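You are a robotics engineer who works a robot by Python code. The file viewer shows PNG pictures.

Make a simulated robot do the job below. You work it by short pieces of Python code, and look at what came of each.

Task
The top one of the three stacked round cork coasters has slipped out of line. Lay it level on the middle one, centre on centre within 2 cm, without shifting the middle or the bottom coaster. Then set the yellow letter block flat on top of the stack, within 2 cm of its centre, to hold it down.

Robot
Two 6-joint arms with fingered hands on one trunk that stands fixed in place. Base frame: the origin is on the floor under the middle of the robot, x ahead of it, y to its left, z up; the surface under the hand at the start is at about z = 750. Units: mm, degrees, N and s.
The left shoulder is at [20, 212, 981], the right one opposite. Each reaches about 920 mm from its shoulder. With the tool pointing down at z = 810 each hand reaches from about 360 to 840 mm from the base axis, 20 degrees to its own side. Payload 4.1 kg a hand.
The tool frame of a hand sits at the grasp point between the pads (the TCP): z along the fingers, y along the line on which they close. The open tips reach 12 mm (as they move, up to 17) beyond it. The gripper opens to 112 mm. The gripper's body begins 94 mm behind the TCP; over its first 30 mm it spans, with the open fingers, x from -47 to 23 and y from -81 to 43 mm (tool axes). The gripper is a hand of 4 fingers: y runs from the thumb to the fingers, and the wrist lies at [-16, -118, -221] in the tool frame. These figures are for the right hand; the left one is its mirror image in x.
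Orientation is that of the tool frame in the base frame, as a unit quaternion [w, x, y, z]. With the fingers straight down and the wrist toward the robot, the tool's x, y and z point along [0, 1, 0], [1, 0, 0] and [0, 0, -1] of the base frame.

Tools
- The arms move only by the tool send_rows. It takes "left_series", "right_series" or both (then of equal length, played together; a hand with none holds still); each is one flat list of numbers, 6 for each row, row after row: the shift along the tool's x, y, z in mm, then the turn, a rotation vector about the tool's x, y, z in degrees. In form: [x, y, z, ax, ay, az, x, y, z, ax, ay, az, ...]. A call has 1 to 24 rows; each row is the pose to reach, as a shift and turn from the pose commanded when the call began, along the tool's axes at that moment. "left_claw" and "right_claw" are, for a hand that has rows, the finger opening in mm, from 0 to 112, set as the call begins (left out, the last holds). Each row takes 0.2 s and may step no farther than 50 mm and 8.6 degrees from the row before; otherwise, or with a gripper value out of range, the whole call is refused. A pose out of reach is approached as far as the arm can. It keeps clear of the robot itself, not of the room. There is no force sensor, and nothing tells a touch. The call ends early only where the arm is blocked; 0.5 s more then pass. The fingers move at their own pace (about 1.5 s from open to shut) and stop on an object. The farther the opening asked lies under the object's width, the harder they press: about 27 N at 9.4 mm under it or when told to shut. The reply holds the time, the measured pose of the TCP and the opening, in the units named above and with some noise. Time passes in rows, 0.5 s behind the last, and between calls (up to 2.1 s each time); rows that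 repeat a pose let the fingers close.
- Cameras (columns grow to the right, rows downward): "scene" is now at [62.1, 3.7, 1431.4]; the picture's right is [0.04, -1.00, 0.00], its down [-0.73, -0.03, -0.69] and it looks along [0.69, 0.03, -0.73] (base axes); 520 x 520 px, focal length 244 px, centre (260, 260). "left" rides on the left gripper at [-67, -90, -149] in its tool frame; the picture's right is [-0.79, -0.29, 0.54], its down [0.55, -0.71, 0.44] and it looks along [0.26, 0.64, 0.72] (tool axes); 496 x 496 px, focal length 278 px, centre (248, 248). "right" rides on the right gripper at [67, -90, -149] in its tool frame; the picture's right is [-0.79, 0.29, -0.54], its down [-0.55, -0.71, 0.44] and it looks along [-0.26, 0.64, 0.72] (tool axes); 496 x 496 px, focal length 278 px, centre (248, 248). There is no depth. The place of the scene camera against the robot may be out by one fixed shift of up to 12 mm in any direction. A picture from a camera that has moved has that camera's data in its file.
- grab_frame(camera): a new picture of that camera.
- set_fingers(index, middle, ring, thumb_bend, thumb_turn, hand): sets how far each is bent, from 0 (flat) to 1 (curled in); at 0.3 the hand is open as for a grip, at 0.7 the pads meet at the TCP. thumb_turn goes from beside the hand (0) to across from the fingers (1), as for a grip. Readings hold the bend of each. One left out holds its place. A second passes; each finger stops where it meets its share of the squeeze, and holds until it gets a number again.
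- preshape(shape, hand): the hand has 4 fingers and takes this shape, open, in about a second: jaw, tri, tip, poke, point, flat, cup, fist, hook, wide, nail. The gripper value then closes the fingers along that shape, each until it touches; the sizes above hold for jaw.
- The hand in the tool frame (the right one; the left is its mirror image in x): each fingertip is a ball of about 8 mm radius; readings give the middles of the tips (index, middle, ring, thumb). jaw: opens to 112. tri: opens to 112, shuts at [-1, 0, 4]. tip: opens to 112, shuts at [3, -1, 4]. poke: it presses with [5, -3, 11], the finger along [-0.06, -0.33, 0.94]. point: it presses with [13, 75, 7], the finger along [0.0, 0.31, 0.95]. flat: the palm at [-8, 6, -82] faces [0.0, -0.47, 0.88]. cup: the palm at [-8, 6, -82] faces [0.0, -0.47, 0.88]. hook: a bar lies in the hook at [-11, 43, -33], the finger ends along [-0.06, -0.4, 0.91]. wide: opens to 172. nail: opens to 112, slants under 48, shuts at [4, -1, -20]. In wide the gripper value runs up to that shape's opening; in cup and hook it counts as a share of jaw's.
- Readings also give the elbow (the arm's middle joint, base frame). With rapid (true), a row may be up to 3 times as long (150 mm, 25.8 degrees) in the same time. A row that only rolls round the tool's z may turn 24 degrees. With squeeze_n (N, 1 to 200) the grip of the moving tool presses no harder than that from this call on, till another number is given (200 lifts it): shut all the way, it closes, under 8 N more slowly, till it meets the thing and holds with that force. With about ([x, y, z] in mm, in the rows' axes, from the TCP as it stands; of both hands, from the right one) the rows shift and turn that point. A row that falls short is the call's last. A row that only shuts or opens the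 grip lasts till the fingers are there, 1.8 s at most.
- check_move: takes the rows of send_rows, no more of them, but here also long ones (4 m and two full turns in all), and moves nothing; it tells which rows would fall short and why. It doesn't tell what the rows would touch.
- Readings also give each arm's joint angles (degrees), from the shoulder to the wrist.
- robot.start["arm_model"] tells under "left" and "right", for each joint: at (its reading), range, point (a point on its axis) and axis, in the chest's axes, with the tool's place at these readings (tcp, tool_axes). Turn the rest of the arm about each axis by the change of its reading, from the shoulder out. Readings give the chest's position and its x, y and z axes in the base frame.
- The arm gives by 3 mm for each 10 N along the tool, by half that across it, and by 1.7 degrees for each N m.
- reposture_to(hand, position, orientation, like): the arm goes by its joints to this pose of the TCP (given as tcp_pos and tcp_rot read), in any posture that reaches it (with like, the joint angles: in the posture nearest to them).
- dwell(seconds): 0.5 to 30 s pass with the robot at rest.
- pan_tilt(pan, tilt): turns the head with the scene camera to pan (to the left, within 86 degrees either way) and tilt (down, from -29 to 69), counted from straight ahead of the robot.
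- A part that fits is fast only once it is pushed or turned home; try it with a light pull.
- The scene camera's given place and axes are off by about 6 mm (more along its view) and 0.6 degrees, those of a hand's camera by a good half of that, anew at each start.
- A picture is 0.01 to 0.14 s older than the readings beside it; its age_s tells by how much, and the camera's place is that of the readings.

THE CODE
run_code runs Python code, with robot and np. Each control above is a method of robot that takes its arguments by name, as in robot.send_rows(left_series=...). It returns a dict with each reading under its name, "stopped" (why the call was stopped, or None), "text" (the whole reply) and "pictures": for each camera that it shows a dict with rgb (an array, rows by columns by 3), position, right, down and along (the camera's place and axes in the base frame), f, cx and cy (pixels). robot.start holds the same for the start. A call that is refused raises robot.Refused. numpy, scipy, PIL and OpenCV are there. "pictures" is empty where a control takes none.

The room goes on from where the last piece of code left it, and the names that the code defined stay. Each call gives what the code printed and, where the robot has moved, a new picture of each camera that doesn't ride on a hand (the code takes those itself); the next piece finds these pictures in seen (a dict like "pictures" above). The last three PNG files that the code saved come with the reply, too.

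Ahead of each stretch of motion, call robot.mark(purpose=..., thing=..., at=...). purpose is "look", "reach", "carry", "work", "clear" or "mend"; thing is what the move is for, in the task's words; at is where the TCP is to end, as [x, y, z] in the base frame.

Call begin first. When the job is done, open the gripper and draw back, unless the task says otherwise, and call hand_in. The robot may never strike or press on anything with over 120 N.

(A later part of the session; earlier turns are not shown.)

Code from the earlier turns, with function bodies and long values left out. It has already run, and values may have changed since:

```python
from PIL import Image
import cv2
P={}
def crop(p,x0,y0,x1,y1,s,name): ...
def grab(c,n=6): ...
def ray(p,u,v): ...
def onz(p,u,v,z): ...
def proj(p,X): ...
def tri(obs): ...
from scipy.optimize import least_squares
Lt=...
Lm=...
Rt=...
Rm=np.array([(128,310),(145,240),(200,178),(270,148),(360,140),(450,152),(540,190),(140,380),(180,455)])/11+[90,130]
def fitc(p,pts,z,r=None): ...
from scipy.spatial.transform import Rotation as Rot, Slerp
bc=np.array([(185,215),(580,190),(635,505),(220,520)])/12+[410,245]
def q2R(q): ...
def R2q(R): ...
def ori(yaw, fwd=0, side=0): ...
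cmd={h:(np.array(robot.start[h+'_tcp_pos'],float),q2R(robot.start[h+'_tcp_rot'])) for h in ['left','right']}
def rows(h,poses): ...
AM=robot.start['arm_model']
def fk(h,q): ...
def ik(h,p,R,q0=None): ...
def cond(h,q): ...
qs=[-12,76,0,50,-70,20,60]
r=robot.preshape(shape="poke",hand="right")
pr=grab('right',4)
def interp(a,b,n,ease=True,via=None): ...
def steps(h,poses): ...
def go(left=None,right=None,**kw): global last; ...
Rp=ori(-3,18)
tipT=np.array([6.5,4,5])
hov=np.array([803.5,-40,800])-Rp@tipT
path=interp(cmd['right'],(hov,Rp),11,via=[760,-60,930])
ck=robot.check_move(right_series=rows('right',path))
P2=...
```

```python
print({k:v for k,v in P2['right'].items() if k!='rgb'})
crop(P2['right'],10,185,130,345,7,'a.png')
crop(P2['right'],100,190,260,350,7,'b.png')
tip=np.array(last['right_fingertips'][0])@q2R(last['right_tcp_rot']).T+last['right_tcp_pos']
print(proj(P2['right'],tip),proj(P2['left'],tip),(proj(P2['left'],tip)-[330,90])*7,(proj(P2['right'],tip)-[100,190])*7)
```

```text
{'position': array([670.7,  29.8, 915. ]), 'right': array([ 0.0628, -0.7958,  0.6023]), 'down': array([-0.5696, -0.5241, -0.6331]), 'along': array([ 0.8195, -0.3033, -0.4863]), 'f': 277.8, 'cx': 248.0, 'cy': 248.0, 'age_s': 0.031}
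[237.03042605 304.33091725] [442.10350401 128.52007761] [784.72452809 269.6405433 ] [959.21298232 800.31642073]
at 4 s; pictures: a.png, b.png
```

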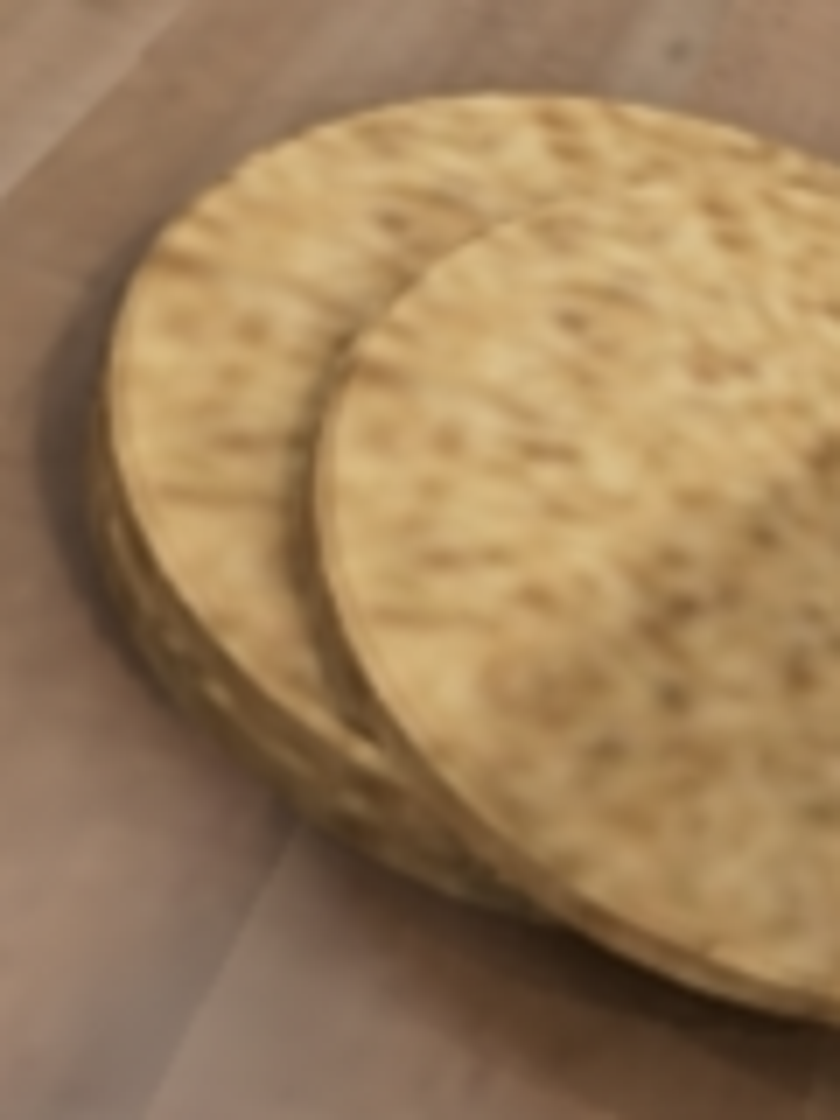

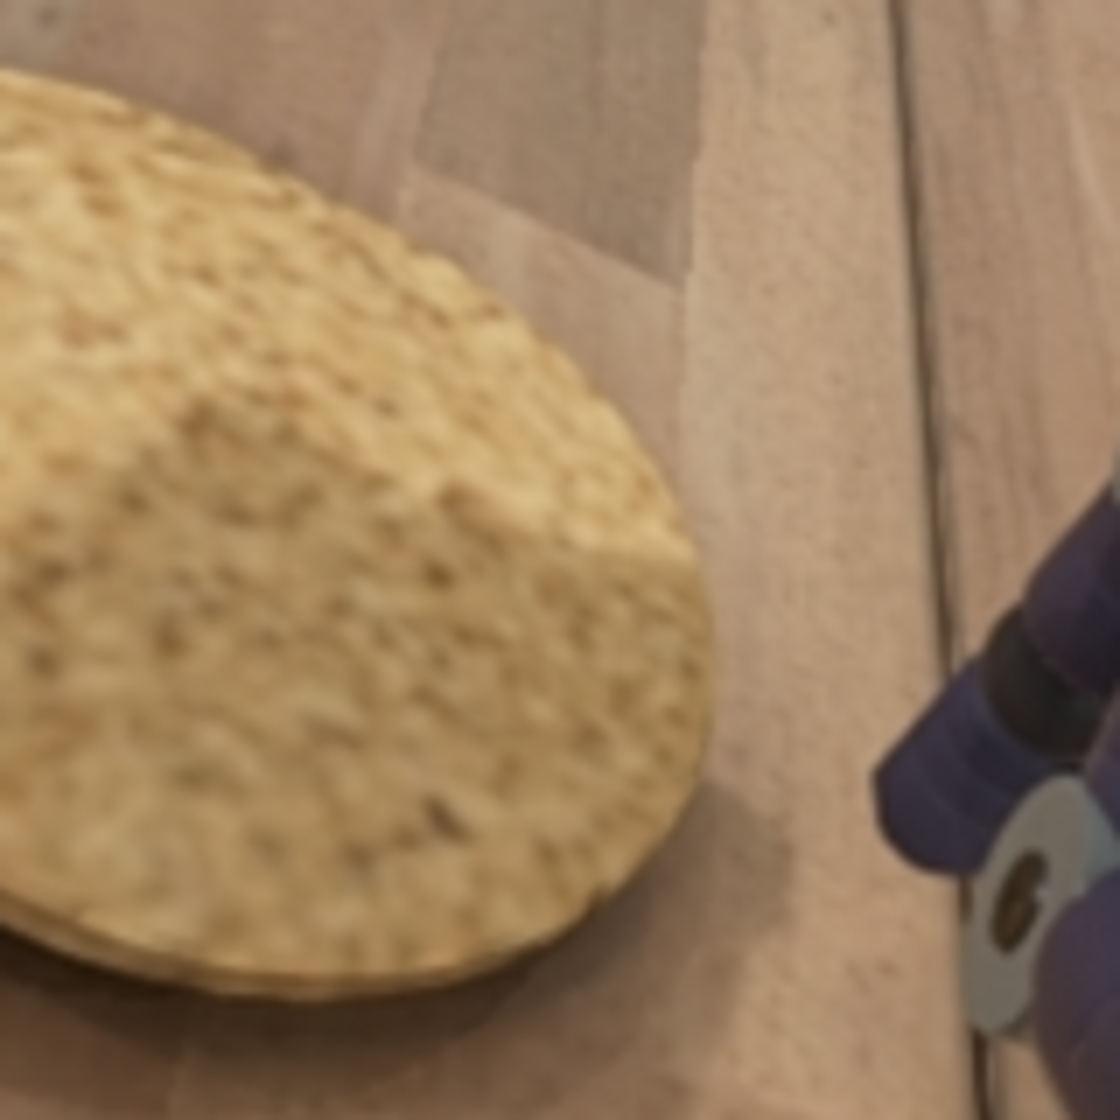

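```python
A=lambda L:np.array(L)/7+[10,185]; B=lambda L:np.array(L)/7+[100,190]
Rt2=np.r_[A([(545,208),(470,245),(400,298),(345,365),(320,440),(320,530),(345,630),(400,725),(480,820),(570,890),(680,945)]),B([(160,958),(280,973),(400,972),(510,948),(600,900),(670,830),(708,740),(715,650),(695,555),(640,450),(560,350),(460,265),(350,208)])]
Rm2=A([(830,158),(740,128),(640,103),(520,93),(410,102),(310,130),(220,185),(150,255),(115,330),(108,400),(125,490),(170,580),(240,665),(320,740)])
Rb2=A([(90,520),(108,590),(160,680),(230,760),(310,825),(400,880),(500,915)])
Rtb2=np.r_[A([(600,940),(700,988),(800,1018)]),B([(290,1000),(400,992)])]
for z in [761,763,765,767,769]:
    print(z,'top',fitc(P2['right'],Rt2,z),fitc(P['right'],Rt,z))
    print('   mid',fitc(P2['right'],Rm2,z-5),fitc(P['right'],Rm,z-5))
pr=P2['right'];p1=P['right'];pl=P['left']
print('table',tri([(pr,*B([(685,295)])[0]),(p1,90+985/11,130+372/11)]),tri([(pr,*B([(412,168)])[0]),(p1,90+755/11,130+252/11)]))
print('table spot',tri([(pr,*A([(678,50)])[0]),(p1,90+510/11,130+105/11)]))
print('top spot',tri([(pr,*B([(443,818)])[0]),(p1,90+598/11,130+641/11)]),tri([(pr,*B([(443,818)])[0]),(p1,90+598/11,130+641/11),(pl,340+76.5,125+36.3)]))
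print('top spot2',tri([(pr,*B([(440,573)])[0]),(p1,90+678/11,130+472/11)]))
# thickness
def thick(zt):
    ct,_=fitc(pr,Rt2,zt)
    for t in [4,4.5,5,5.5,6]:
        X=np.array([onz(pr,u,v,zt-t)[:2] for u,v in Rtb2]); cm,_=fitc(pr,Rm2,zt-t)
        Xb=np.array([onz(pr,u,v,zt-3*t)[:2] for u,v in Rb2])
        print(t,(np.linalg.norm(X-ct[:2],axis=1)-ct[2]).round(1),cm,(np.linalg.norm(Xb-cm[:2],axis=1)-cm[2]).round(1))
thick(765)
```

```text
761 top (array([826.4,  24.8,  52.7]), np.float64(0.46)) (array([826.1,  30.1,  51.5]), np.float64(0.87))
   mid (array([832. ,  43.5,  53.5]), np.float64(0.19)) (array([831.9,  49.7,  50.8]), np.float64(0.38))
763 top (array([824.4,  24.9,  52. ]), np.float64(0.45)) (array([824.4,  29.5,  51.3]), np.float64(0.87))
   mid (array([830. ,  43.4,  52.8]), np.float64(0.19)) (array([830.2,  49. ,  50.6]), np.float64(0.38))
765 top (array([822.4,  25. ,  51.3]), np.float64(0.44)) (array([822.6,  28.9,  51. ]), np.float64(0.86))
   mid (array([827.9,  43.2,  52.2]), np.float64(0.19)) (array([828.4,  48.3,  50.3]), np.float64(0.38))
767 top (array([820.3,  25. ,  50.6]), np.float64(0.44)) (array([820.8,  28.2,  50.8]), np.float64(0.86))
   mid (array([825.9,  43. ,  51.5]), np.float64(0.19)) (array([826.7,  47.6,  50.1]), np.float64(0.37))
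769 top (array([818.3,  25.1,  49.9]), np.float64(0.43)) (array([819.1,  27.6,  50.5]), np.float64(0.85))
   mid (array([823.9,  42.9,  50.8]), np.float64(0.18)) (array([824.9,  46.9,  49.8]), np.float64(0.37))
table (array([914.251633  ,  -7.05369105, 754.37016338]), [array([ 0.01838642, -1.180401  ]), array([-0.02761209,  0.59776272])]) (array([895.42988682,  34.47103447, 760.07351541]), [array([-0.10569706, -0.84232889]), array([0.0569088 , 0.40694988])])
table spot (array([893.38615216,  81.9357811 , 752.16424983]), [array([-0.7492662 , -1.85186928]), array([0.33284487, 0.88576082])])
top spot (array([7.88472872e+02, 7.00678706e-02, 7.75765440e+02]), [array([ 0.03814884, -0.0915308 ]), array([0.00505745, 0.01424723])]) (array([795.10358008,   1.13040989, 768.23404329]), [array([-3.4553017 , -2.25979269]), array([0.53309452, 0.14031475]), array([ 1.52752091, -0.45158386])])
top spot2 (array([823.4549081,   9.9441887, 773.6784346]), [array([ 2.15740145, -5.9773102 ]), array([-1.00252854,  2.261836  ])])
4 [0.1 0.2 0.2 0.2 0. ] [826.9  43.1  51.8] [0.6 0.9 1.  1.1 1.2 1.3 0.7]
4.5 [-0.2 -0.1 -0.2 -0.  -0.2] [827.4  43.2  52. ] [0.3 0.5 0.4 0.5 0.5 0.7 0.1]
5 [-0.6 -0.5 -0.5 -0.3 -0.4] [827.9  43.2  52.2] [ 0.   0.1 -0.  -0.1 -0.1  0.  -0.6]
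5.5 [-0.9 -0.8 -0.8 -0.6 -0.6] [828.4  43.2  52.3] [-0.1 -0.1 -0.4 -0.5 -0.6 -0.5 -1.1]
6 [-1.2 -1.1 -1.1 -0.9 -0.9] [828.9  43.3  52.5] [-0.4 -0.5 -0.9 -1.1 -1.2 -1.2 -1.8]
at 4 s; pictures: none, as the robot has not moved
```

```python
def rect(p,z,x0=480,x1=1100,y0=-250,y1=330,s=1.0):
    xs=np.arange(x1,x0,-s);ys=np.arange(y1,y0,-s)
    X,Y=np.meshgrid(xs,ys,indexing='ij');W=np.stack([X,Y,np.full_like(X,z)],-1).astype(float)
    uv=proj(p,W)-.5; front=((W-p['position'])@p['along'])>0
    im=cv2.remap(p['rgb'],uv[...,0].astype('f4'),uv[...,1].astype('f4'),cv2.INTER_CUBIC); im[~front]=0
    return im
views={'L1':P['left'],'R1':P['right'],'R2':P2['right'],'S':P['scene']}
RI={k:rect(v,750) for k,v in views.items()}
Image.fromarray(np.vstack([np.hstack([RI['L1'],RI['R1']]),np.hstack([RI['R2'],RI['S']])])).save('a.png')
```

```text
at 4 s; pictures: a.png
```

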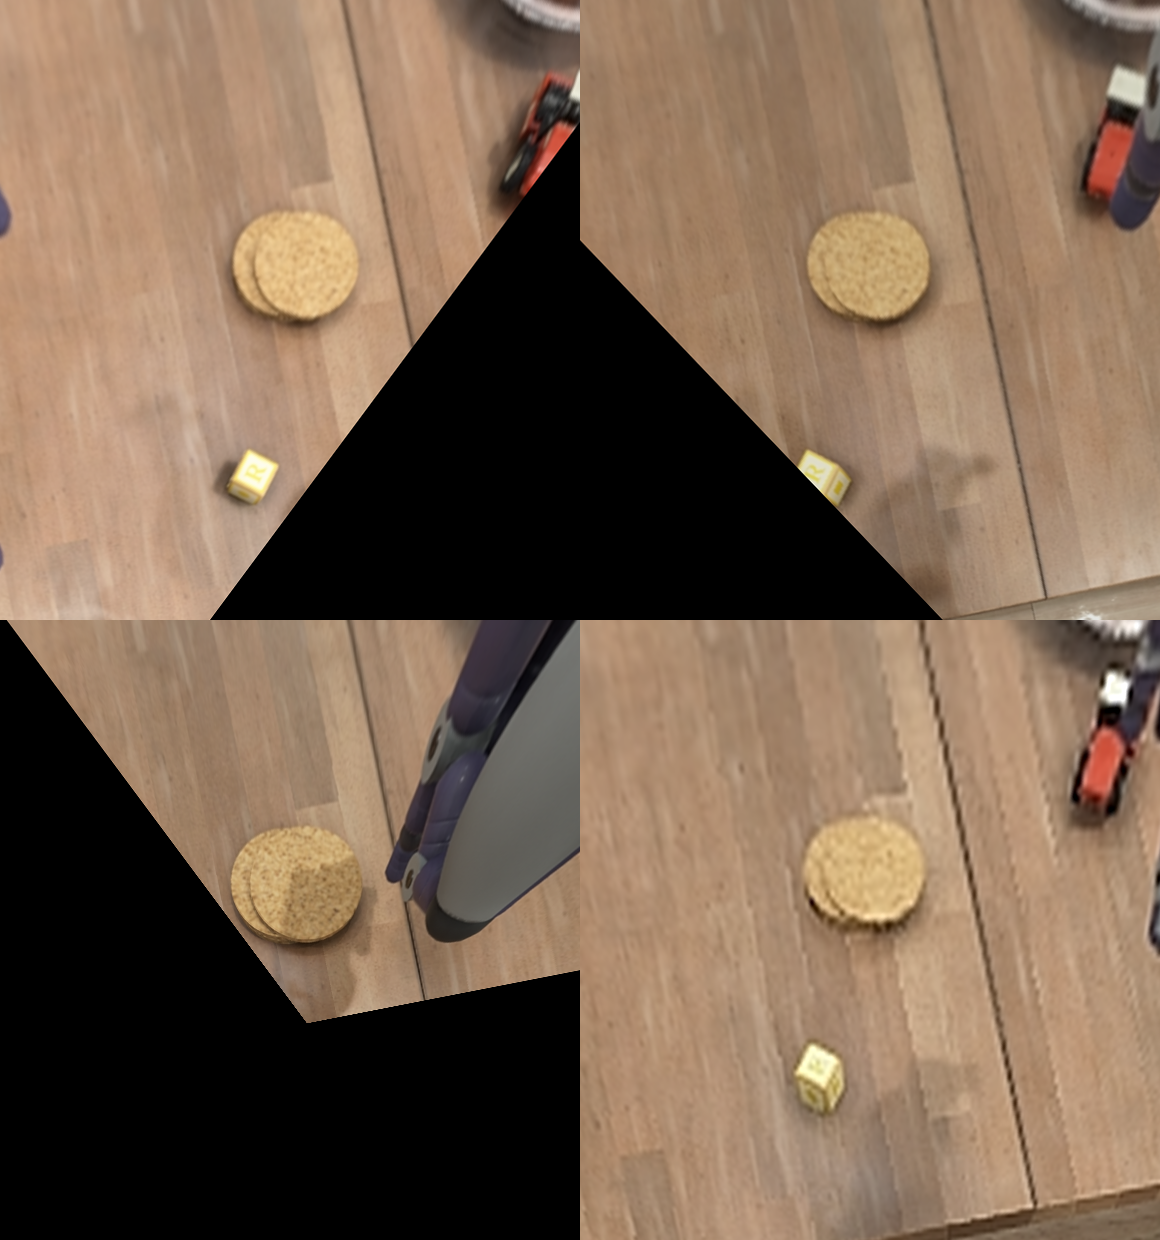

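```python
def hp(im):
    g=np.log(im.astype('f4').mean(2)+20); return cv2.GaussianBlur(g,(0,0),1.8)-cv2.GaussianBlur(g,(0,0),8)
def valid(im):
    f=im.astype(float); m=(f[...,0]>f[...,2]+15)&(f[...,0]>70)&((f[...,0]-f[...,2])<85)&((f[...,1]-f[...,2])<45)
    return m
def match(ka,kb,h=26,sr=12,z=750):
    a,b=RI[ka],RI[kb];A_,B_=hp(a),hp(b);va,vb=valid(a),valid(b);out=[]
    for i in range(h+sr,a.shape[0]-h-sr,30):
        for j in range(h+sr,a.shape[1]-h-sr,30):
            x,y=1100-i,330-j
            if np.hypot(x-835,y-37)<95 or np.hypot(x-625,y-78)<75: continue
            if va[i-h-6:i+h+6,j-h-6:j+h+6].mean()<.985 or vb[i-h-sr:i+h+sr,j-h-sr:j+h+sr].mean()<.985: continue
            c=cv2.matchTemplate(B_[i-h-sr:i+h+sr+1,j-h-sr:j+h+sr+1],A_[i-h:i+h+1,j-h:j+h+1],cv2.TM_CCOEFF_NORMED)
            m=np.unravel_index(c.argmax(),c.shape)
            if c.max()<.75 or min(m)==0 or max(m)==2*sr: continue
            w=c[m[0]-1:m[0]+2,m[1]-1:m[1]+2]
            g=np.array([w[2,1]-w[0,1],w[1,2]-w[1,0]])/2
            H=-np.array([[w[2,1]+w[0,1]-2*w[1,1],(w[2,2]+w[0,0]-w[0,2]-w[2,0])/4],[0,w[1,2]+w[1,0]-2*w[1,1]]]);H[1,0]=H[0,1]
            ev,V=np.linalg.eigh(H)
            if ev[0]<=0: continue
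            d=np.array(m)-sr+np.clip(np.linalg.solve(H,g),-1,1)
            W=np.diag(np.sqrt(ev/(1.02-c.max()))*2)@V.T
            out.append((ka,kb,proj(views[ka],[x,y,z]),proj(views[kb],[x-d[0],y-d[1],z]),W))
    return out
M=[]
for ka,kb in [('L1','R1'),('R1','R2'),('L1','R2'),('S','L1'),('S','R1')]:
    m=match(ka,kb);print(ka,kb,len(m));M+=m
def corr(p,e):
    C=np.array([p['right'],p['down'],p['along']]).T; q=dict(p)
    q['position']=p['position']+C@e[:3]; C2=C@Rot.from_rotvec(np.radians(e[3:6])).as_matrix()
    q['right'],q['down'],q['along']=C2.T; return q
def onzv(p,uv,z):
    uv=np.atleast_2d(uv);d=p['along']+np.outer(uv[:,0]-p['cx'],p['right'])/p['f']+np.outer(uv[:,1]-p['cy'],p['down'])/p['f']
    return p['position']+d*((z-p['position'][2])/d[:,2])[:,None]
Rw=q2R(last['right_tcp_rot']); fa=Rw@np.array([-0.06,-0.33,0.94])
def axres(p,uv):
    a=proj(p,tip);b=proj(p,tip-10*fa);n=(b-a)/np.linalg.norm(b-a);n=np.array([-n[1],n[0]]);return (np.array(uv)-a)@n
def unpack(x):
    E={'L':x[0:6],'R':x[6:12],'S':x[12:18]};V={k:corr(v,E[k[0]]) for k,v in views.items()};return E,V
def res(x):
    E,V=unpack(x);zt,t,r=x[18:21];ct=x[21:23];cm=x[23:25]
    o=[x[0:3]/2,x[3:6]/.25,x[6:9]/2,x[9:12]/.25,x[12:15]/7,x[15:18]/.4,[(zt-750)/5]]
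    for ka,kb,ua,ub,W in M: o.append(W@(onzv(V[ka],ua,zt)[0,:2]-onzv(V[kb],ub,zt)[0,:2])*.7)
    for k,pts,c,z,s in [('L1',Lt,ct,3,1.5),('L1',Lm,cm,2,1.5),('R1',Rt,ct,3,1.5),('R1',Rm,cm,2,1.5),('R2',Rt2,ct,3,.6),('R2',Rm2,cm,2,.6),('R2',Rb2,cm,0,1),('R2',Rtb2,ct,2,.6)]:
        o.append((np.linalg.norm(onzv(V[k],pts,zt+z*t)[:,:2]-c,axis=1)-r)/s)
    o.append([axres(V['R2'],B([(945,795)])[0])/1.0,axres(V['L1'],np.array([745,280])/7+[330,90])/.8])
    return np.concatenate(o)
x0=np.r_[np.zeros(18),750,5,51,822,26,828,45]
s=least_squares(res,x0,loss='soft_l1');X=s.x;sd=np.sqrt(np.diag(np.linalg.inv(s.jac.T@s.jac)))
print(X.round(2));print(sd.round(2));print(np.std(s.fun),s.fun[-2:])
```

```text
L1 R1 115
R1 R2 45
L1 R2 45
S L1 152
S R1 134
[-0.0000e+00 -6.4000e-01 -1.1500e+00  1.9000e-01  6.2000e-01  8.0000e-02
  1.6000e-01 -1.6000e-01 -7.0000e-02 -3.5000e-01  2.7000e-01  8.0000e-02
  5.0200e+00 -1.2400e+00 -1.3380e+01 -5.3000e-01  4.1000e-01 -8.0000e-02
  7.5117e+02  5.4500e+00  5.0320e+01  8.1965e+02  2.3590e+01  8.2542e+02
  4.2800e+01]
[1.09 1.47 0.95 0.05 0.07 0.07 1.04 1.09 1.22 0.03 0.05 0.07 1.23 1.83
 1.83 0.07 0.05 0.06 1.36 0.23 0.26 1.24 0.75 1.14 0.8 ]
0.4174499927134634 [ 0.10298517 -0.23564382]
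at 4 s; pictures: none, as the robot has not moved
```

```python
E,V=unpack(X); ct=X[21:23].copy(); cm=X[23:25].copy(); u=(cm-ct)/np.linalg.norm(cm-ct)
tipT=np.array([6.5,-0.1,4.1]); off=np.array([0.1,-0.3,1.3])
def T(xy,z): return (np.r_[xy,z]-Rp@tipT+off,Rp)
s0=ct-u*66.5; s1=cm-u*60.3
path=[T(s0,790),T(s0,778),T(s0,769),T(s0+u*1.5,765.5)]
L=np.linalg.norm(s1-s0)
for d in [5,9,13,17,21,L-1.5,L]: path.append(T(s0+u*d,765.5))
print(s0,s1,L,steps('right',path))
robot.mark(purpose="work",thing="top cork coaster",at=[float(v) for v in path[-1][0].round()])
go(right=path)
P3={c:grab(c,6) for c in ['left','right']}
Image.fromarray(P3['right']['rgb']).resize((992,992),Image.BICUBIC).save('a.png')
crop(P3['left'],330,90,470,230,7,'b.png')
```

```text
[800.50625288 -40.09240845] [808.06441377 -14.95112282] 26.252810123493788 (np.float64(12.0), np.float64(0.0))
stopped None t 6.8
right [807.3 -23.6 770.1] cmd [806.7 -21.7 770.7] angerr 0.15 w 0.0 [-12.1, 76.5, 0.0, 61.7, -117.5, 27.2, 112.4]
 tips tool [[6.5, -0.1, 4.1], [-11.5, -15.6, -34.8], [-27.3, -22.4, -45.8], [6.8, -4.0, -44.8]] bend [0.71, 0.91, 0.93, 1.0, 1.0]
 tips base [[808.8, -17.2, 766.2], [781.1, -33.6, 798.4], [770.4, -48.9, 806.8], [790.1, -15.8, 811.5]]
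at 7 s; pictures: scene, a.png, b.png
```

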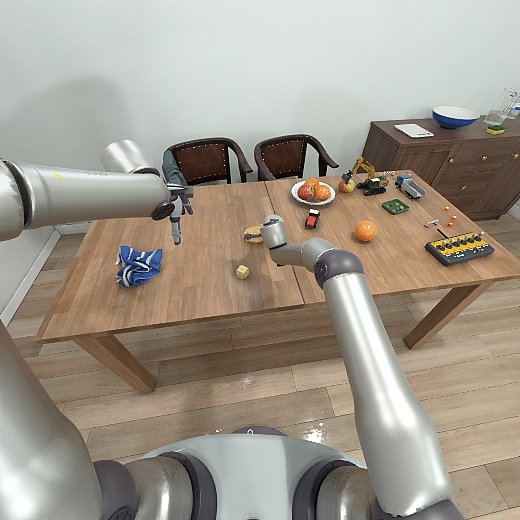

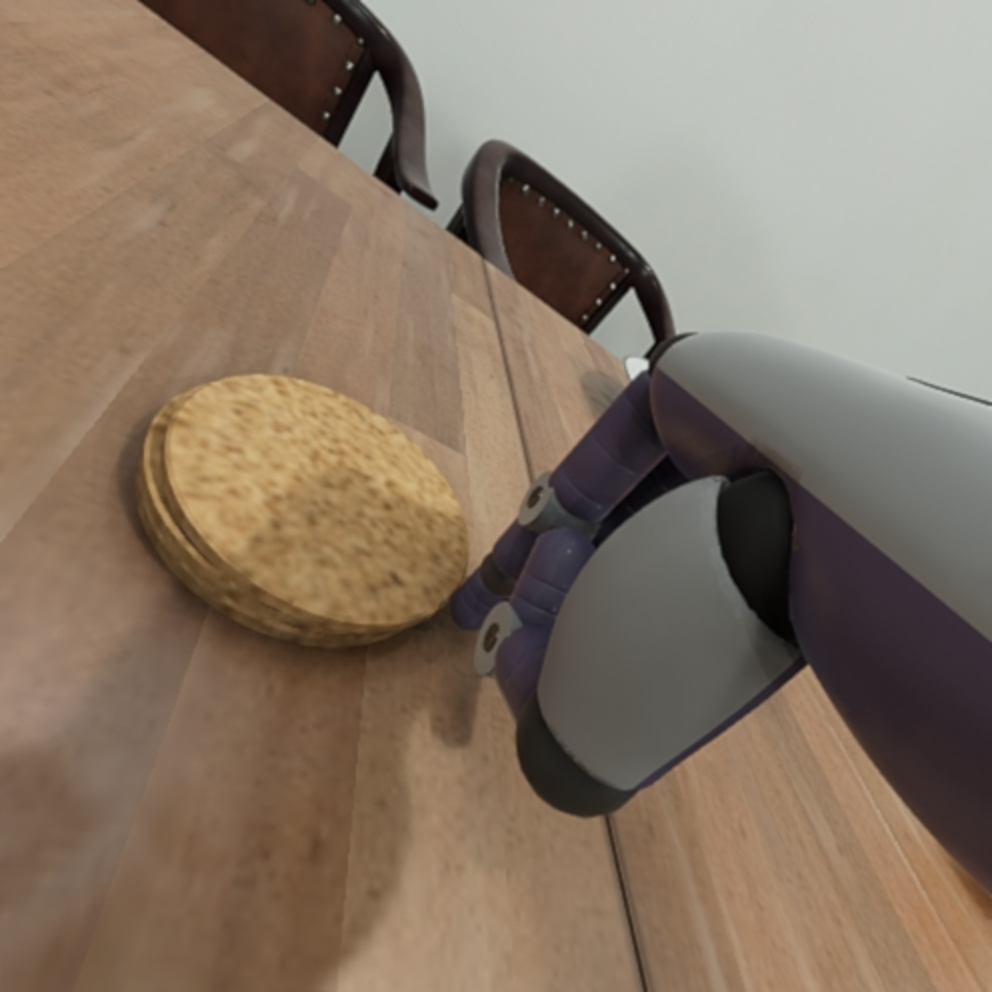

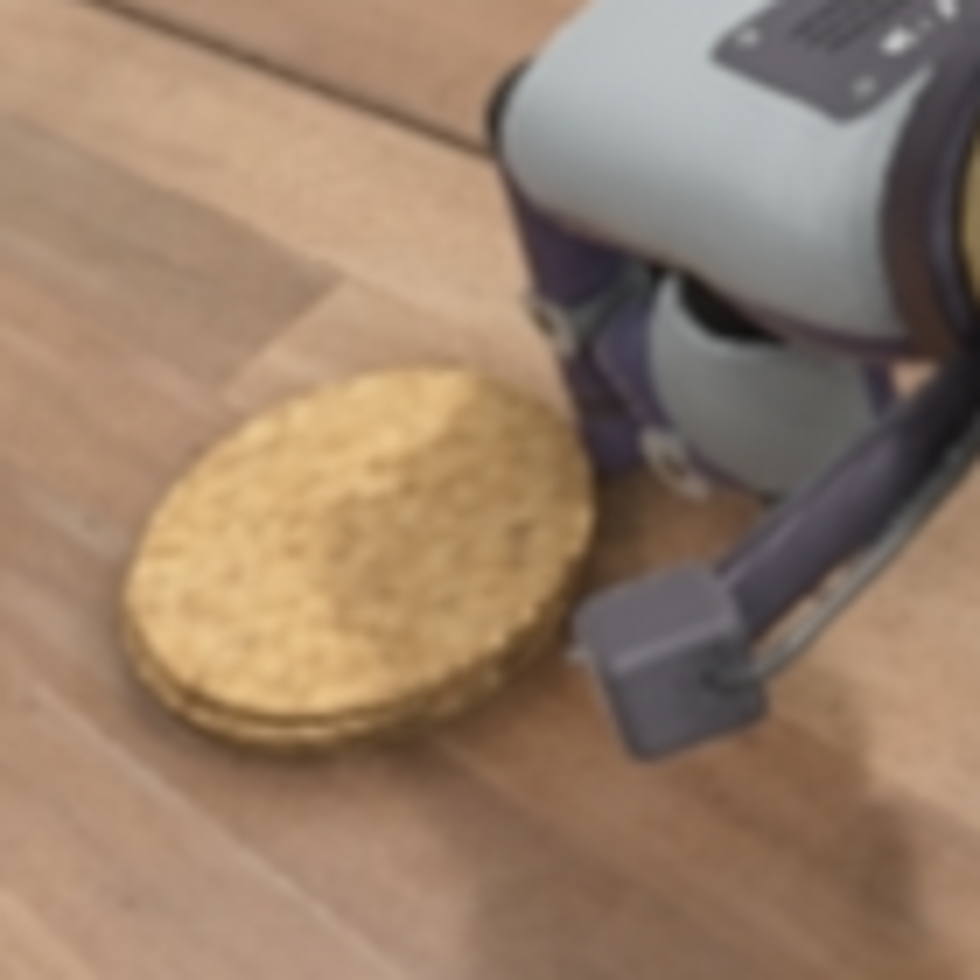

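```python
def overlay(p,circles,box,s,name):
    x0,y0,x1,y1=box
    im=np.array(Image.fromarray(p['rgb']).crop(box).resize(((x1-x0)*s,(y1-y0)*s),Image.BICUBIC))
    for c,r,z,col in circles:
        a=np.linspace(0,2*np.pi,90);W=np.c_[c[0]+r*np.cos(a),c[1]+r*np.sin(a),np.full(90,z)]
        for q in (proj(p,W)-[x0,y0])*s: cv2.circle(im,(int(q[0]),int(q[1])),2,col,-1)
    Image.fromarray(im).save(name)
zt,t,rr=X[18:21]
p3=corr(P3['right'],E['R']); l3=corr(P3['left'],E['L'])
overlay(p3,[(cm,rr,zt+2*t,(255,0,0)),(cm,rr,zt,(0,0,255))],(55,170,255,340),6,'a.png')
crop(p3,55,170,255,340,6,'b.png')
overlay(l3,[(cm,rr,zt+2*t,(255,0,0)),(cm,rr,zt,(0,0,255))],(340,130,430,210),11,'c.png')
```

```text
at 7 s; pictures: a.png, b.png, c.png
```

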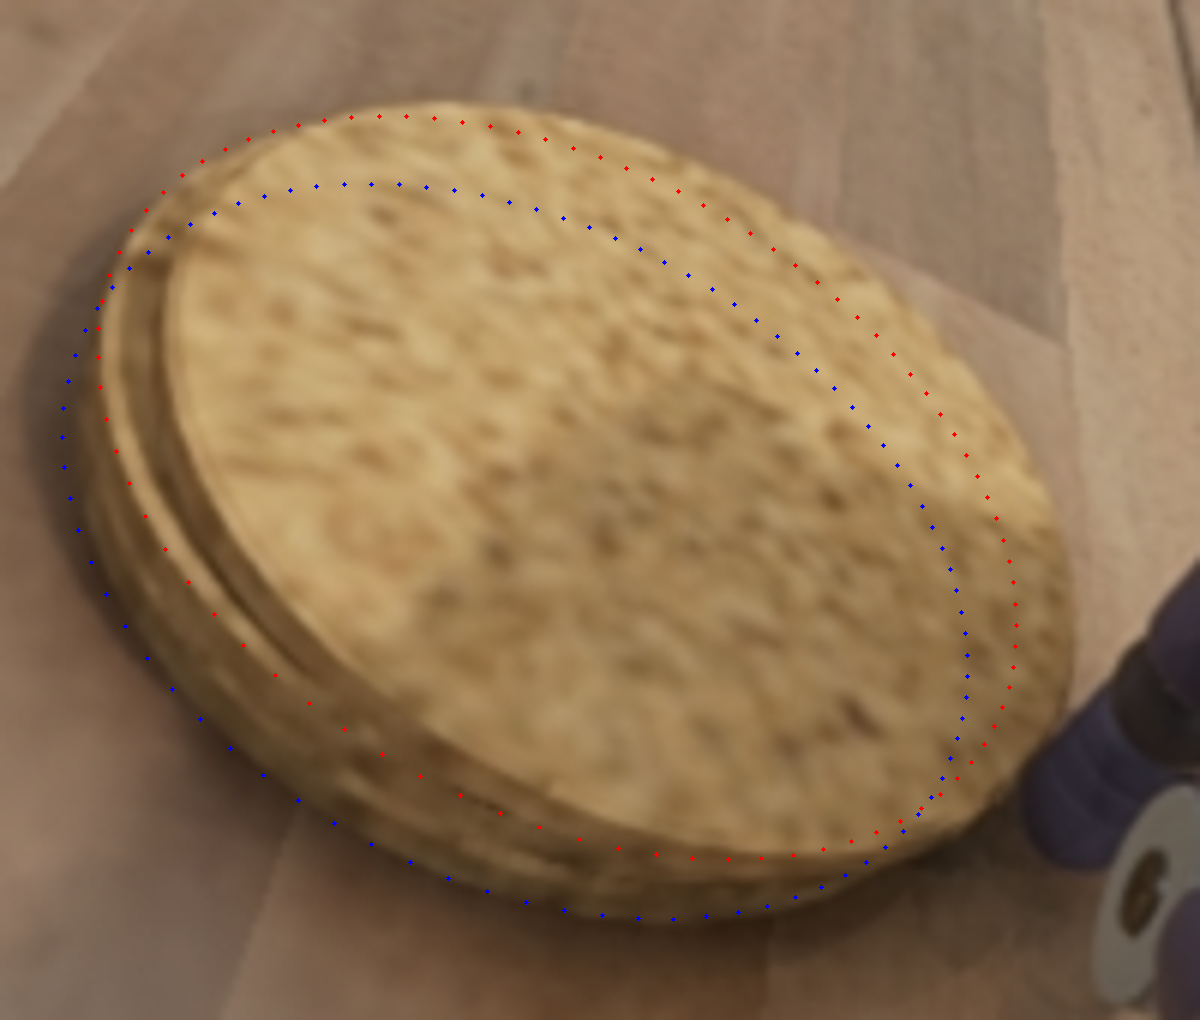

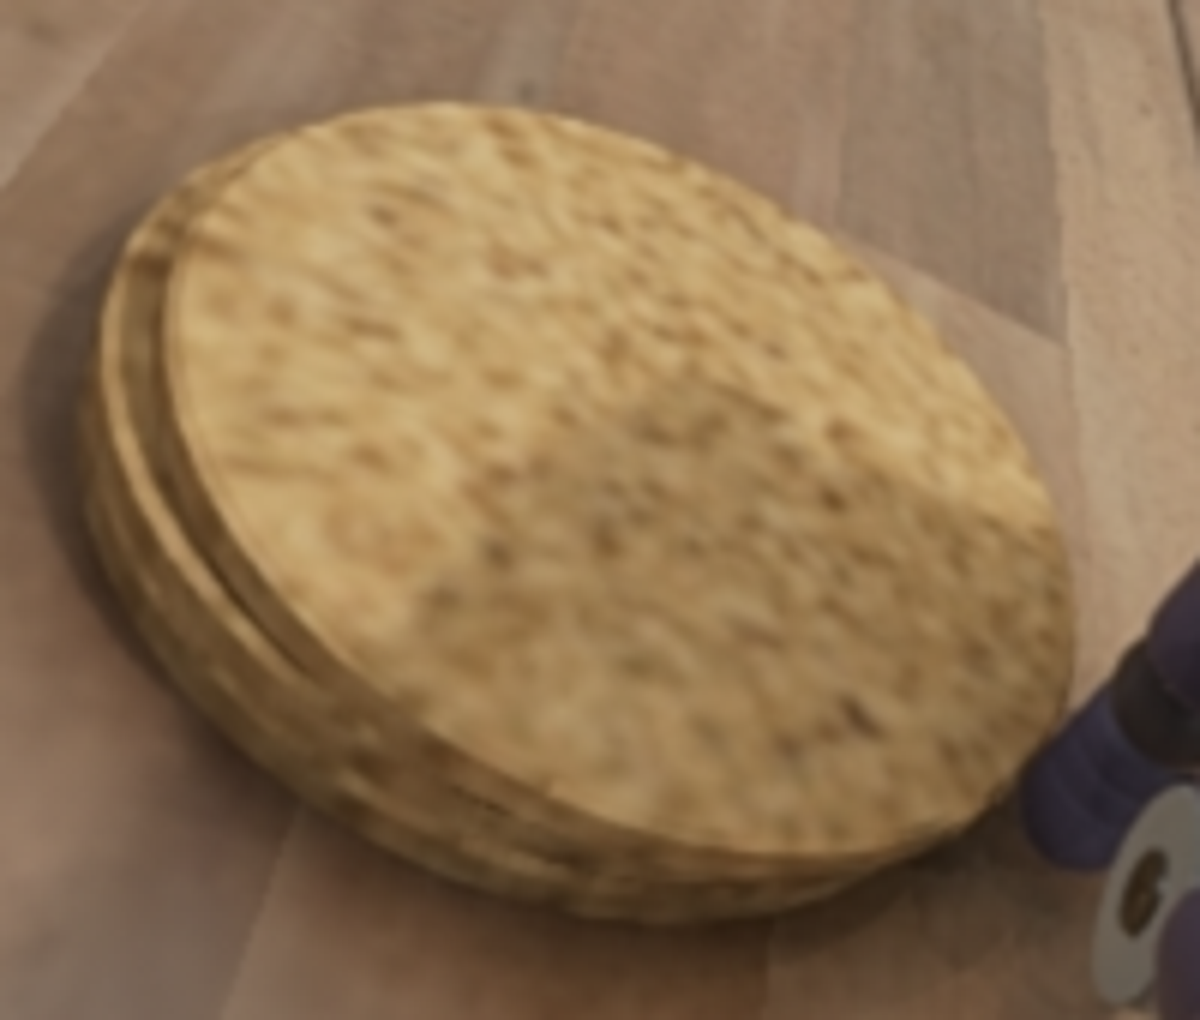

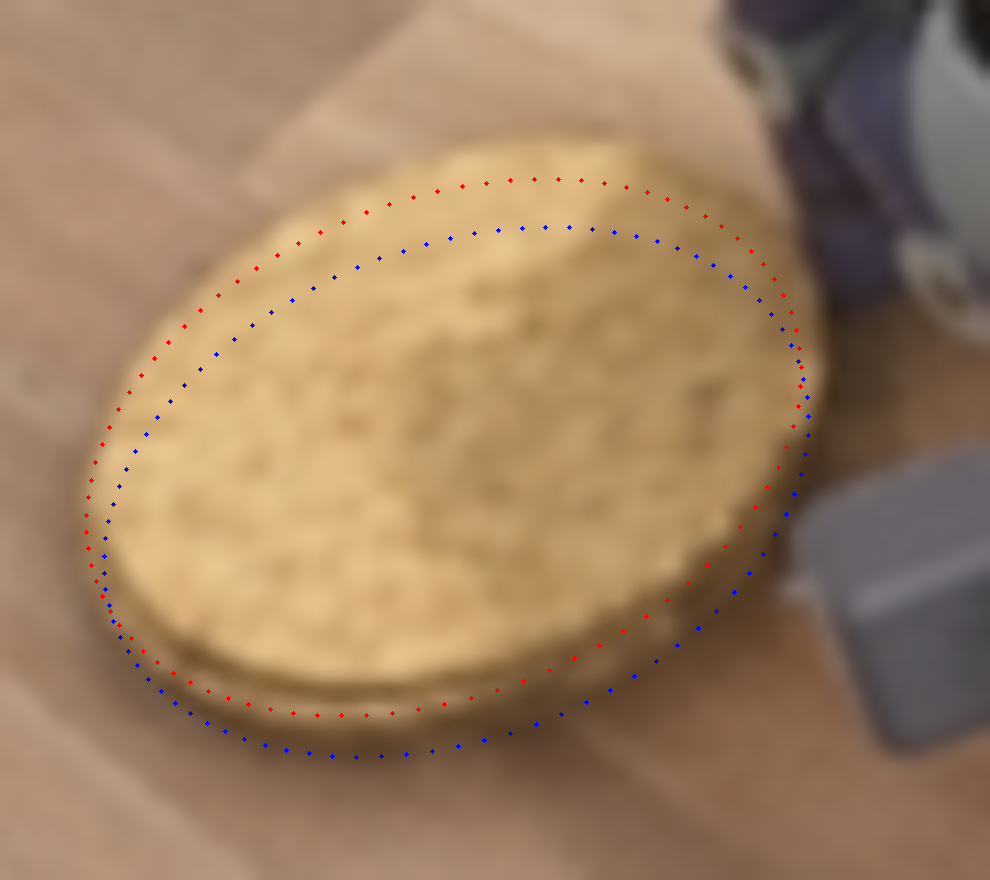

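```python
Rt3=np.array([(280,143),(215,200),(175,270),(166,340),(185,440),(240,550),(330,650),(440,735),(560,800),(700,845),(820,855),(950,832),(1040,750),(1073,640),(1055,510),(980,385),(870,275),(740,185),(600,125),(460,101),(350,112)])/6+[55,170]
ct3,e=fitc(p3,Rt3,zt+3*t);print('top now',ct3,e,'offset',ct3[:2]-cm)
Xb=onzv(V['L1'],bc,zt+33);Eb=np.roll(Xb,-1,0)-Xb
print(Xb.mean(0),np.linalg.norm(Eb,axis=1),np.degrees(np.arctan2(Eb[:,1],Eb[:,0])))
print(tri([(V['L1'],*bc[1]),(V['R1'],370/12,190+410/12)]),tri([(V['L1'],*bc[0]),(V['R1'],228/12,190+168/12)]))
for fw,sd,yw in [(10,-12,15),(11,-12,12),(12,-8,10),(10,-15,18),(13,-5,8)]:
    print(fw,sd,yw)
    q=AM['left']['at']
    for p,y in [([614,77,850],-27.5),([614,77,774],-27.5),([670,68,825],-15),([760,52,835],0),([824,41,815],yw),([824,41,790],yw)]:
        q,e=ik('left',np.array(p),ori(y,fw,sd),q);print('  ',q,e,cond('left',q))
```

```text
top now [825.5  38.1  50.8] 0.35 offset [ 0.07526938 -4.69581995]
[614.79258665  76.55580792 784.17032169] [33.11034021 32.72325449 33.23564359 33.35353438] [-118.00478447  152.26382182   63.08242633  -27.94622681]
(array([621.15853302,  54.87208951, 786.92888248]), [array([-0.20511895, -0.36198353]), array([-0.29291934,  0.25582626])]) (array([636.39303788,  83.7047772 , 785.24011318]), [array([0.18132659, 0.24344982]), array([ 0.25758769, -0.19238301])])
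10 -12 15
   [ -8.1  41.4   0.  108.9 -48.8 -11.   28.2] 0.0 28.9
   [ -6.3  49.9   0.  107.3 -34.4 -16.7  11.7] 0.0 44.9
   [-11.5  50.4   0.   88.5   8.2  -1.2 -17.1] 9.8 0.0
   [  -7.6   59.6    0.    78.9 -116.    10.8  114.3] 0.0 23.1
   [-14.7  76.4   0.   48.4 -73.4  27.   83.8] 0.0 21.1
   [-13.4  78.2   0.   49.3 -78.9  25.4  89.1] 0.0 21.2
11 -12 12
   [ -8.2  41.4   0.  109.3 -45.9 -12.1  25.1] 0.0 31.6
   [ -6.1  49.9   0.  107.8 -33.6 -18.2  10.4] 0.0 48.2
   [-11.6  50.3   0.   88.3  14.   -2.  -23.1] 7.2 0.1
   [  -5.1   61.8    0.    58.3  148.   -14.5 -153. ] 0.0 39.4
   [  -7.8   81.6    0.    18.5  146.6  -35.1 -146.7] 0.0 23.4
   [  -7.1   83.5    0.    18.7  145.5  -32.9 -145.6] 0.0 23.9
12 -8 10
   [-11.3  41.2   0.  107.8 -24.5 -10.    4.1] 0.0 30.2
   [ -8.4  49.7   0.  107.5 -19.6 -18.2  -3.6] 0.0 51.3
   [-11.2  50.    0.   86.4  44.7  -4.1 -56.6] 14.7 0.1
   [  -7.3   62.1    0.    56.4  135.8  -17.8 -142.6] 0.0 41.7
   [  -8.8   83.5    0.    14.1  144.7  -37.9 -149.3] 0.0 16.2
   [  -8.1   85.3    0.    14.6  143.5  -35.7 -148. ] 0.0 17.4
10 -15 18
   [ -5.5  41.7   0.  109.2 -61.3 -13.7  40. ] 0.0 30.5
   [ -4.2  50.1   0.  107.6 -44.7 -18.4  21.5] 0.0 45.0
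   [-11.3  50.2   0.   91.7  -9.   -3.6   1.7] 0.0 12.7
   [  -5.7   59.5    0.    78.2 -124.8    7.2  123.3] 0.0 19.6
   [-13.8  75.1   0.   52.2 -80.1  25.5  94.1] 0.0 23.3
   [-12.6  77.    0.   52.7 -85.7  24.2  99.5] 0.0 23.5
13 -5 8
   [-13.1  41.2   0.  105.9  -7.1  -9.2 -13.5] 0.0 26.0
   [ -9.8  49.7   0.  107.4 -10.  -19.2 -13.4] 0.0 53.5
   [  -4.5   50.2    0.    82.6  122.2   -1.8 -140.8] 0.0 10.3
   [  -9.    62.4    0.    55.7  127.4  -20.  -135.6] 0.0 42.5
   [  -9.4   83.9    0.    13.4  142.7  -38.3 -150.6] 0.0 15.5
   [  -8.7   85.7    0.    13.8  141.4  -36.1 -149.2] 0.0 16.5
at 7 s; pictures: none, as the robot has not moved
```

```python
for fw,sd,yw in [(10,-12,15),(9,-16,20),(8,-18,22),(7,-20,24),(5,-24,28)]:
    print(fw,sd,yw)
    q=AM['left']['at']
    for p,y in [([595,130,940],35),([614,77,850],62.5),([614,77,774],62.5),([670,68,825],52),([760,52,835],35),([824,41,815],yw),([824,41,790],yw)]:
        q,e=ik('left',np.array(p),ori(y,fw,sd),q);print('  ',q,e,cond('left',q))
```

```text
10 -12 15
   [ -19.4   31.2    0.   120.2 -104.3   45.8  140.9] 0.0 76.7
   [-28.8  54.2   0.  101.4 -82.1  65.5 154.8] 0.0 93.3
   [-25.4  61.7   0.  102.4 -89.3  63.7 164.1] 0.0 92.5
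   [-23.6  59.1   0.   94.1 -91.6  57.9 147.8] 0.0 82.8
   [-18.7  65.3   0.   74.  -92.7  43.6 123.9] 0.0 56.7
   [-14.7  76.4   0.   48.4 -73.4  27.   83.8] 0.0 21.1
   [-13.4  78.2   0.   49.3 -78.9  25.4  89.1] 0.0 21.2
9 -16 20
   [ -17.1   29.8    0.   122.  -109.7   42.3  146.4] 0.0 72.6
   [-27.8  52.5   0.  105.6 -86.9  62.8 161.3] 0.0 92.8
   [-24.1  60.3   0.  106.3 -94.8  61.9 170.9] 0.0 93.1
   [-22.2  57.3   0.   97.9 -97.   55.1 154.5] 0.0 82.8
   [-17.1  63.4   0.   77.7 -97.8  39.7 130.6] 0.0 56.2
   [-14.2  75.6   0.   50.8 -77.   26.8  93.3] 0.0 23.1
   [-13.   77.4   0.   51.4 -82.4  25.3  98.5] 0.0 23.1
8 -18 22
   [ -15.9   29.2    0.   122.5 -111.9   40.1  148.7] 0.0 69.8
   [-27.1  51.5   0.  107.5 -89.3  61.2 164.3] 0.0 92.0
   [-23.6  59.6   0.  106.9 -96.   60.5 172. ] 5.1 91.9
   [-21.4  56.4   0.   99.6 -99.4  53.5 157.5] 0.0 82.2
   [-16.2  62.7   0.   78.9 -99.5  37.5 133.2] 0.0 54.8
   [-14.1  75.4   0.   51.1 -76.4  26.6  95.5] 0.0 23.1
   [-12.9  77.3   0.   51.7 -81.9  25.1 100.8] 0.0 23.0
7 -20 24
   [ -14.6   28.6    0.   122.9 -114.4   38.   151.3] 0.0 67.2
   [-26.4  50.6   0.  109.4 -91.8  59.7 167.5] 0.0 91.1
   [-23.1  59.    0.  106.8 -96.4  59.  172. ] 13.0 90.2
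   [ -20.5   55.6    0.   101.1 -102.1   51.9  160.7] 0.0 81.5
   [ -15.4   61.9    0.    80.1 -101.4   35.4  135.9] 0.0 53.4
   [-13.9  75.1   0.   51.6 -76.4  26.2  98.3] 0.0 23.1
   [-12.7  77.    0.   52.3 -81.9  24.8 103.6] 0.0 23.1
5 -24 28
   [ -11.9   27.6    0.   123.6 -120.    33.8  157.1] 0.0 62.1
   [-25.   49.1   0.  111.6 -95.5  56.9 172. ] 5.0 88.7
   [-22.2  57.9   0.  106.4 -96.9  56.1 172. ] 28.8 86.6
   [ -18.6   54.1    0.   103.9 -107.8   49.   167.4] 0.0 80.4
   [ -13.5   60.7    0.    82.1 -105.9   31.3  142.1] 0.0 50.4
   [-13.4  74.4   0.   53.5 -78.1  25.3 105.7] 0.0 23.7
   [-12.2  76.3   0.   54.  -83.7  24.  111.1] 0.0 23.8
at 7 s; pictures: none, as the robot has not moved
```

```python
p0=cmd['right'][0]; u3=np.r_[u,0]
a=(p0-u3*5+[0,0,3],Rp); b=(p0-u3*12+[0,0,18],Rp)
end=(np.array([610,-250,970.]),ori(8,8))
path=[a,b]+interp(b,end,11,via=[780,-80,900])
print(steps('right',path))
ck=robot.check_move(right_series=rows('right',path));print(ck['text'])
q=last['right_joint angles']
for p,R in path[::3]:
    q,e=ik('right',p,R,q);print(q,e)
if 'every row is in reach' in ck['text']:
    robot.mark(purpose="clear",thing="top cork coaster",at=[610,-250,970])
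    go(right=path)
    robot.preshape(shape="jaw",hand="right")
    P4={c:grab(c,6) for c in ['left','right']}
    Image.fromarray(P4['right']['rgb']).resize((992,992),Image.BICUBIC).save('a.png')
    overlay(corr(P4['left'],E['L']),[(cm,rr,zt+2*t,(255,0,0)),(ct3[:2],rr,zt+3*t,(0,0,255))],(340,130,430,210),11,'b.png')
```

```text
(np.float64(44.7), np.float64(1.8))
every row is in reach
right fingertips at the last pose, as now bent (base frame): [[610.0, -244.0, 965.0], [591.0, -264.0, 1002.0], [586.0, -281.0, 1011.0], [599.0, -245.0, 1013.0]]
[ -11.8   75.3    0.    63.5 -119.    27.2  113.8] 0.0
[ -11.6   68.1    0.    69.9 -116.3   25.3  110. ] 0.0
[  -9.3   53.4    0.    84.3 -112.9   20.2  103.2] 0.0
[  -3.8   34.9    0.   101.9 -107.7   13.    92. ] 0.0
[ -0.3  22.3   0.  111.8 -84.6   8.9  64.9] 0.0
stopped None t 9.9
right [ 608.4 -250.4  971. ] cmd [ 610. -250.  970.] angerr 0.16 w 0.0 [0.1, 22.3, 0.0, 111.8, -85.2, 8.3, 65.4]
 tips tool [[6.5, -0.1, 4.1], [-11.5, -15.6, -34.8], [-27.3, -22.4, -45.8], [6.8, -4.0, -44.8]] bend [0.71, 0.91, 0.93, 1.0, 1.0]
 tips base [[608.0, -243.9, 966.9], [589.8, -264.7, 1003.2], [583.8, -281.5, 1013.1], [597.3, -245.2, 1014.8]]
at 11 s; pictures: scene, a.png, b.png
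```

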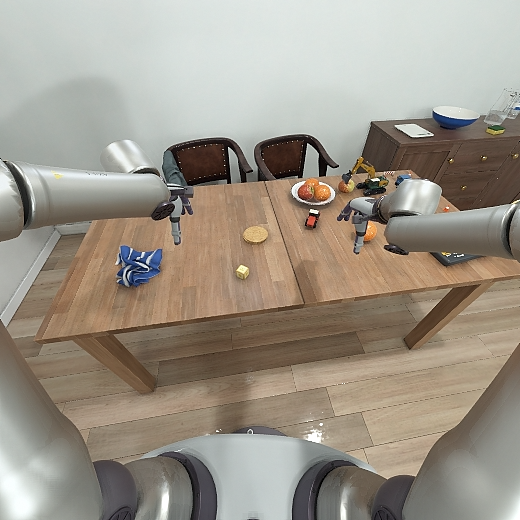

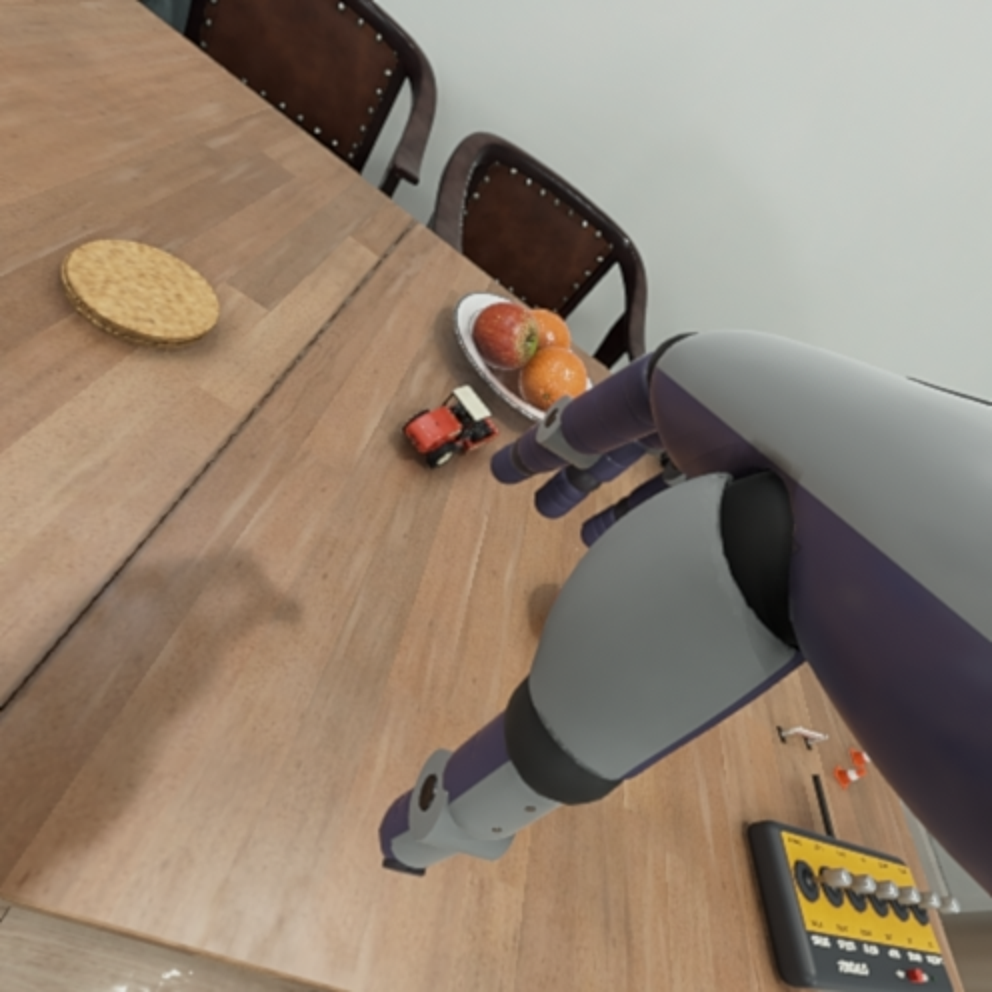

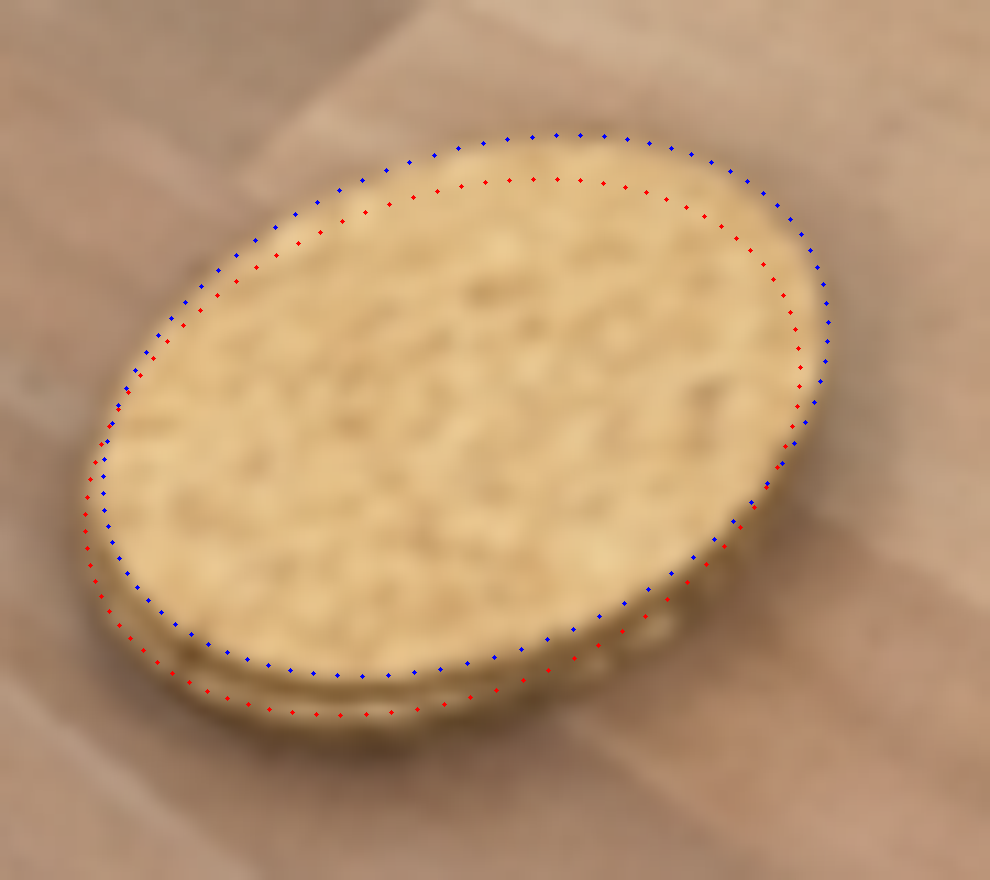

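```python
blk=np.array([614.3,76.5]); Rg=ori(62.3,11,-12)
hov=(np.r_[blk,822],Rg)
path=interp(cmd['left'],hov,11,via=[605,100,930])
print(steps('left',path))
ck=robot.check_move(left_series=rows('left',path+[(np.r_[blk,774],Rg)]));print(ck['text'])
if 'every row is in reach' in ck['text']:
    robot.mark(purpose="reach",thing="yellow letter block",at=[614,77,775])
    robot.preshape(shape="tri",hand="left")
    go(left=path,left_claw=66)
    P5={c:grab(c,6) for c in ['left']}
    Image.fromarray(P5['left']['rgb']).resize((992,992),Image.BICUBIC).save('a.png')
```

```text
(np.float64(30.2), np.float64(7.2))
every row is in reach
left fingertips at the last pose, as now bent (base frame): [[654.0, 125.0, 784.0], [635.0, 137.0, 780.0], [614.0, 148.0, 779.0], [585.0, 20.0, 760.0]]
stopped None t 14.6
left [613.7  77.2 822.2] cmd [614.3  76.5 822. ] angerr 0.25 w 66.4 [-27.8, 57.4, 0.0, 102.0, -85.4, 65.5, 158.8]
 tips tool [[-10.0, 40.5, 3.4], [10.8, 41.5, 4.2], [27.5, -21.1, -44.3], [0.6, -42.0, 3.4]] bend [0.46, 0.46, 0.94, 0.46, 0.99]
 tips base [[641.7, 107.6, 828.8], [624.7, 118.8, 824.0], [568.8, 69.3, 855.1], [594.9, 41.3, 810.7]]
at 15 s; pictures: scene, a.png
```

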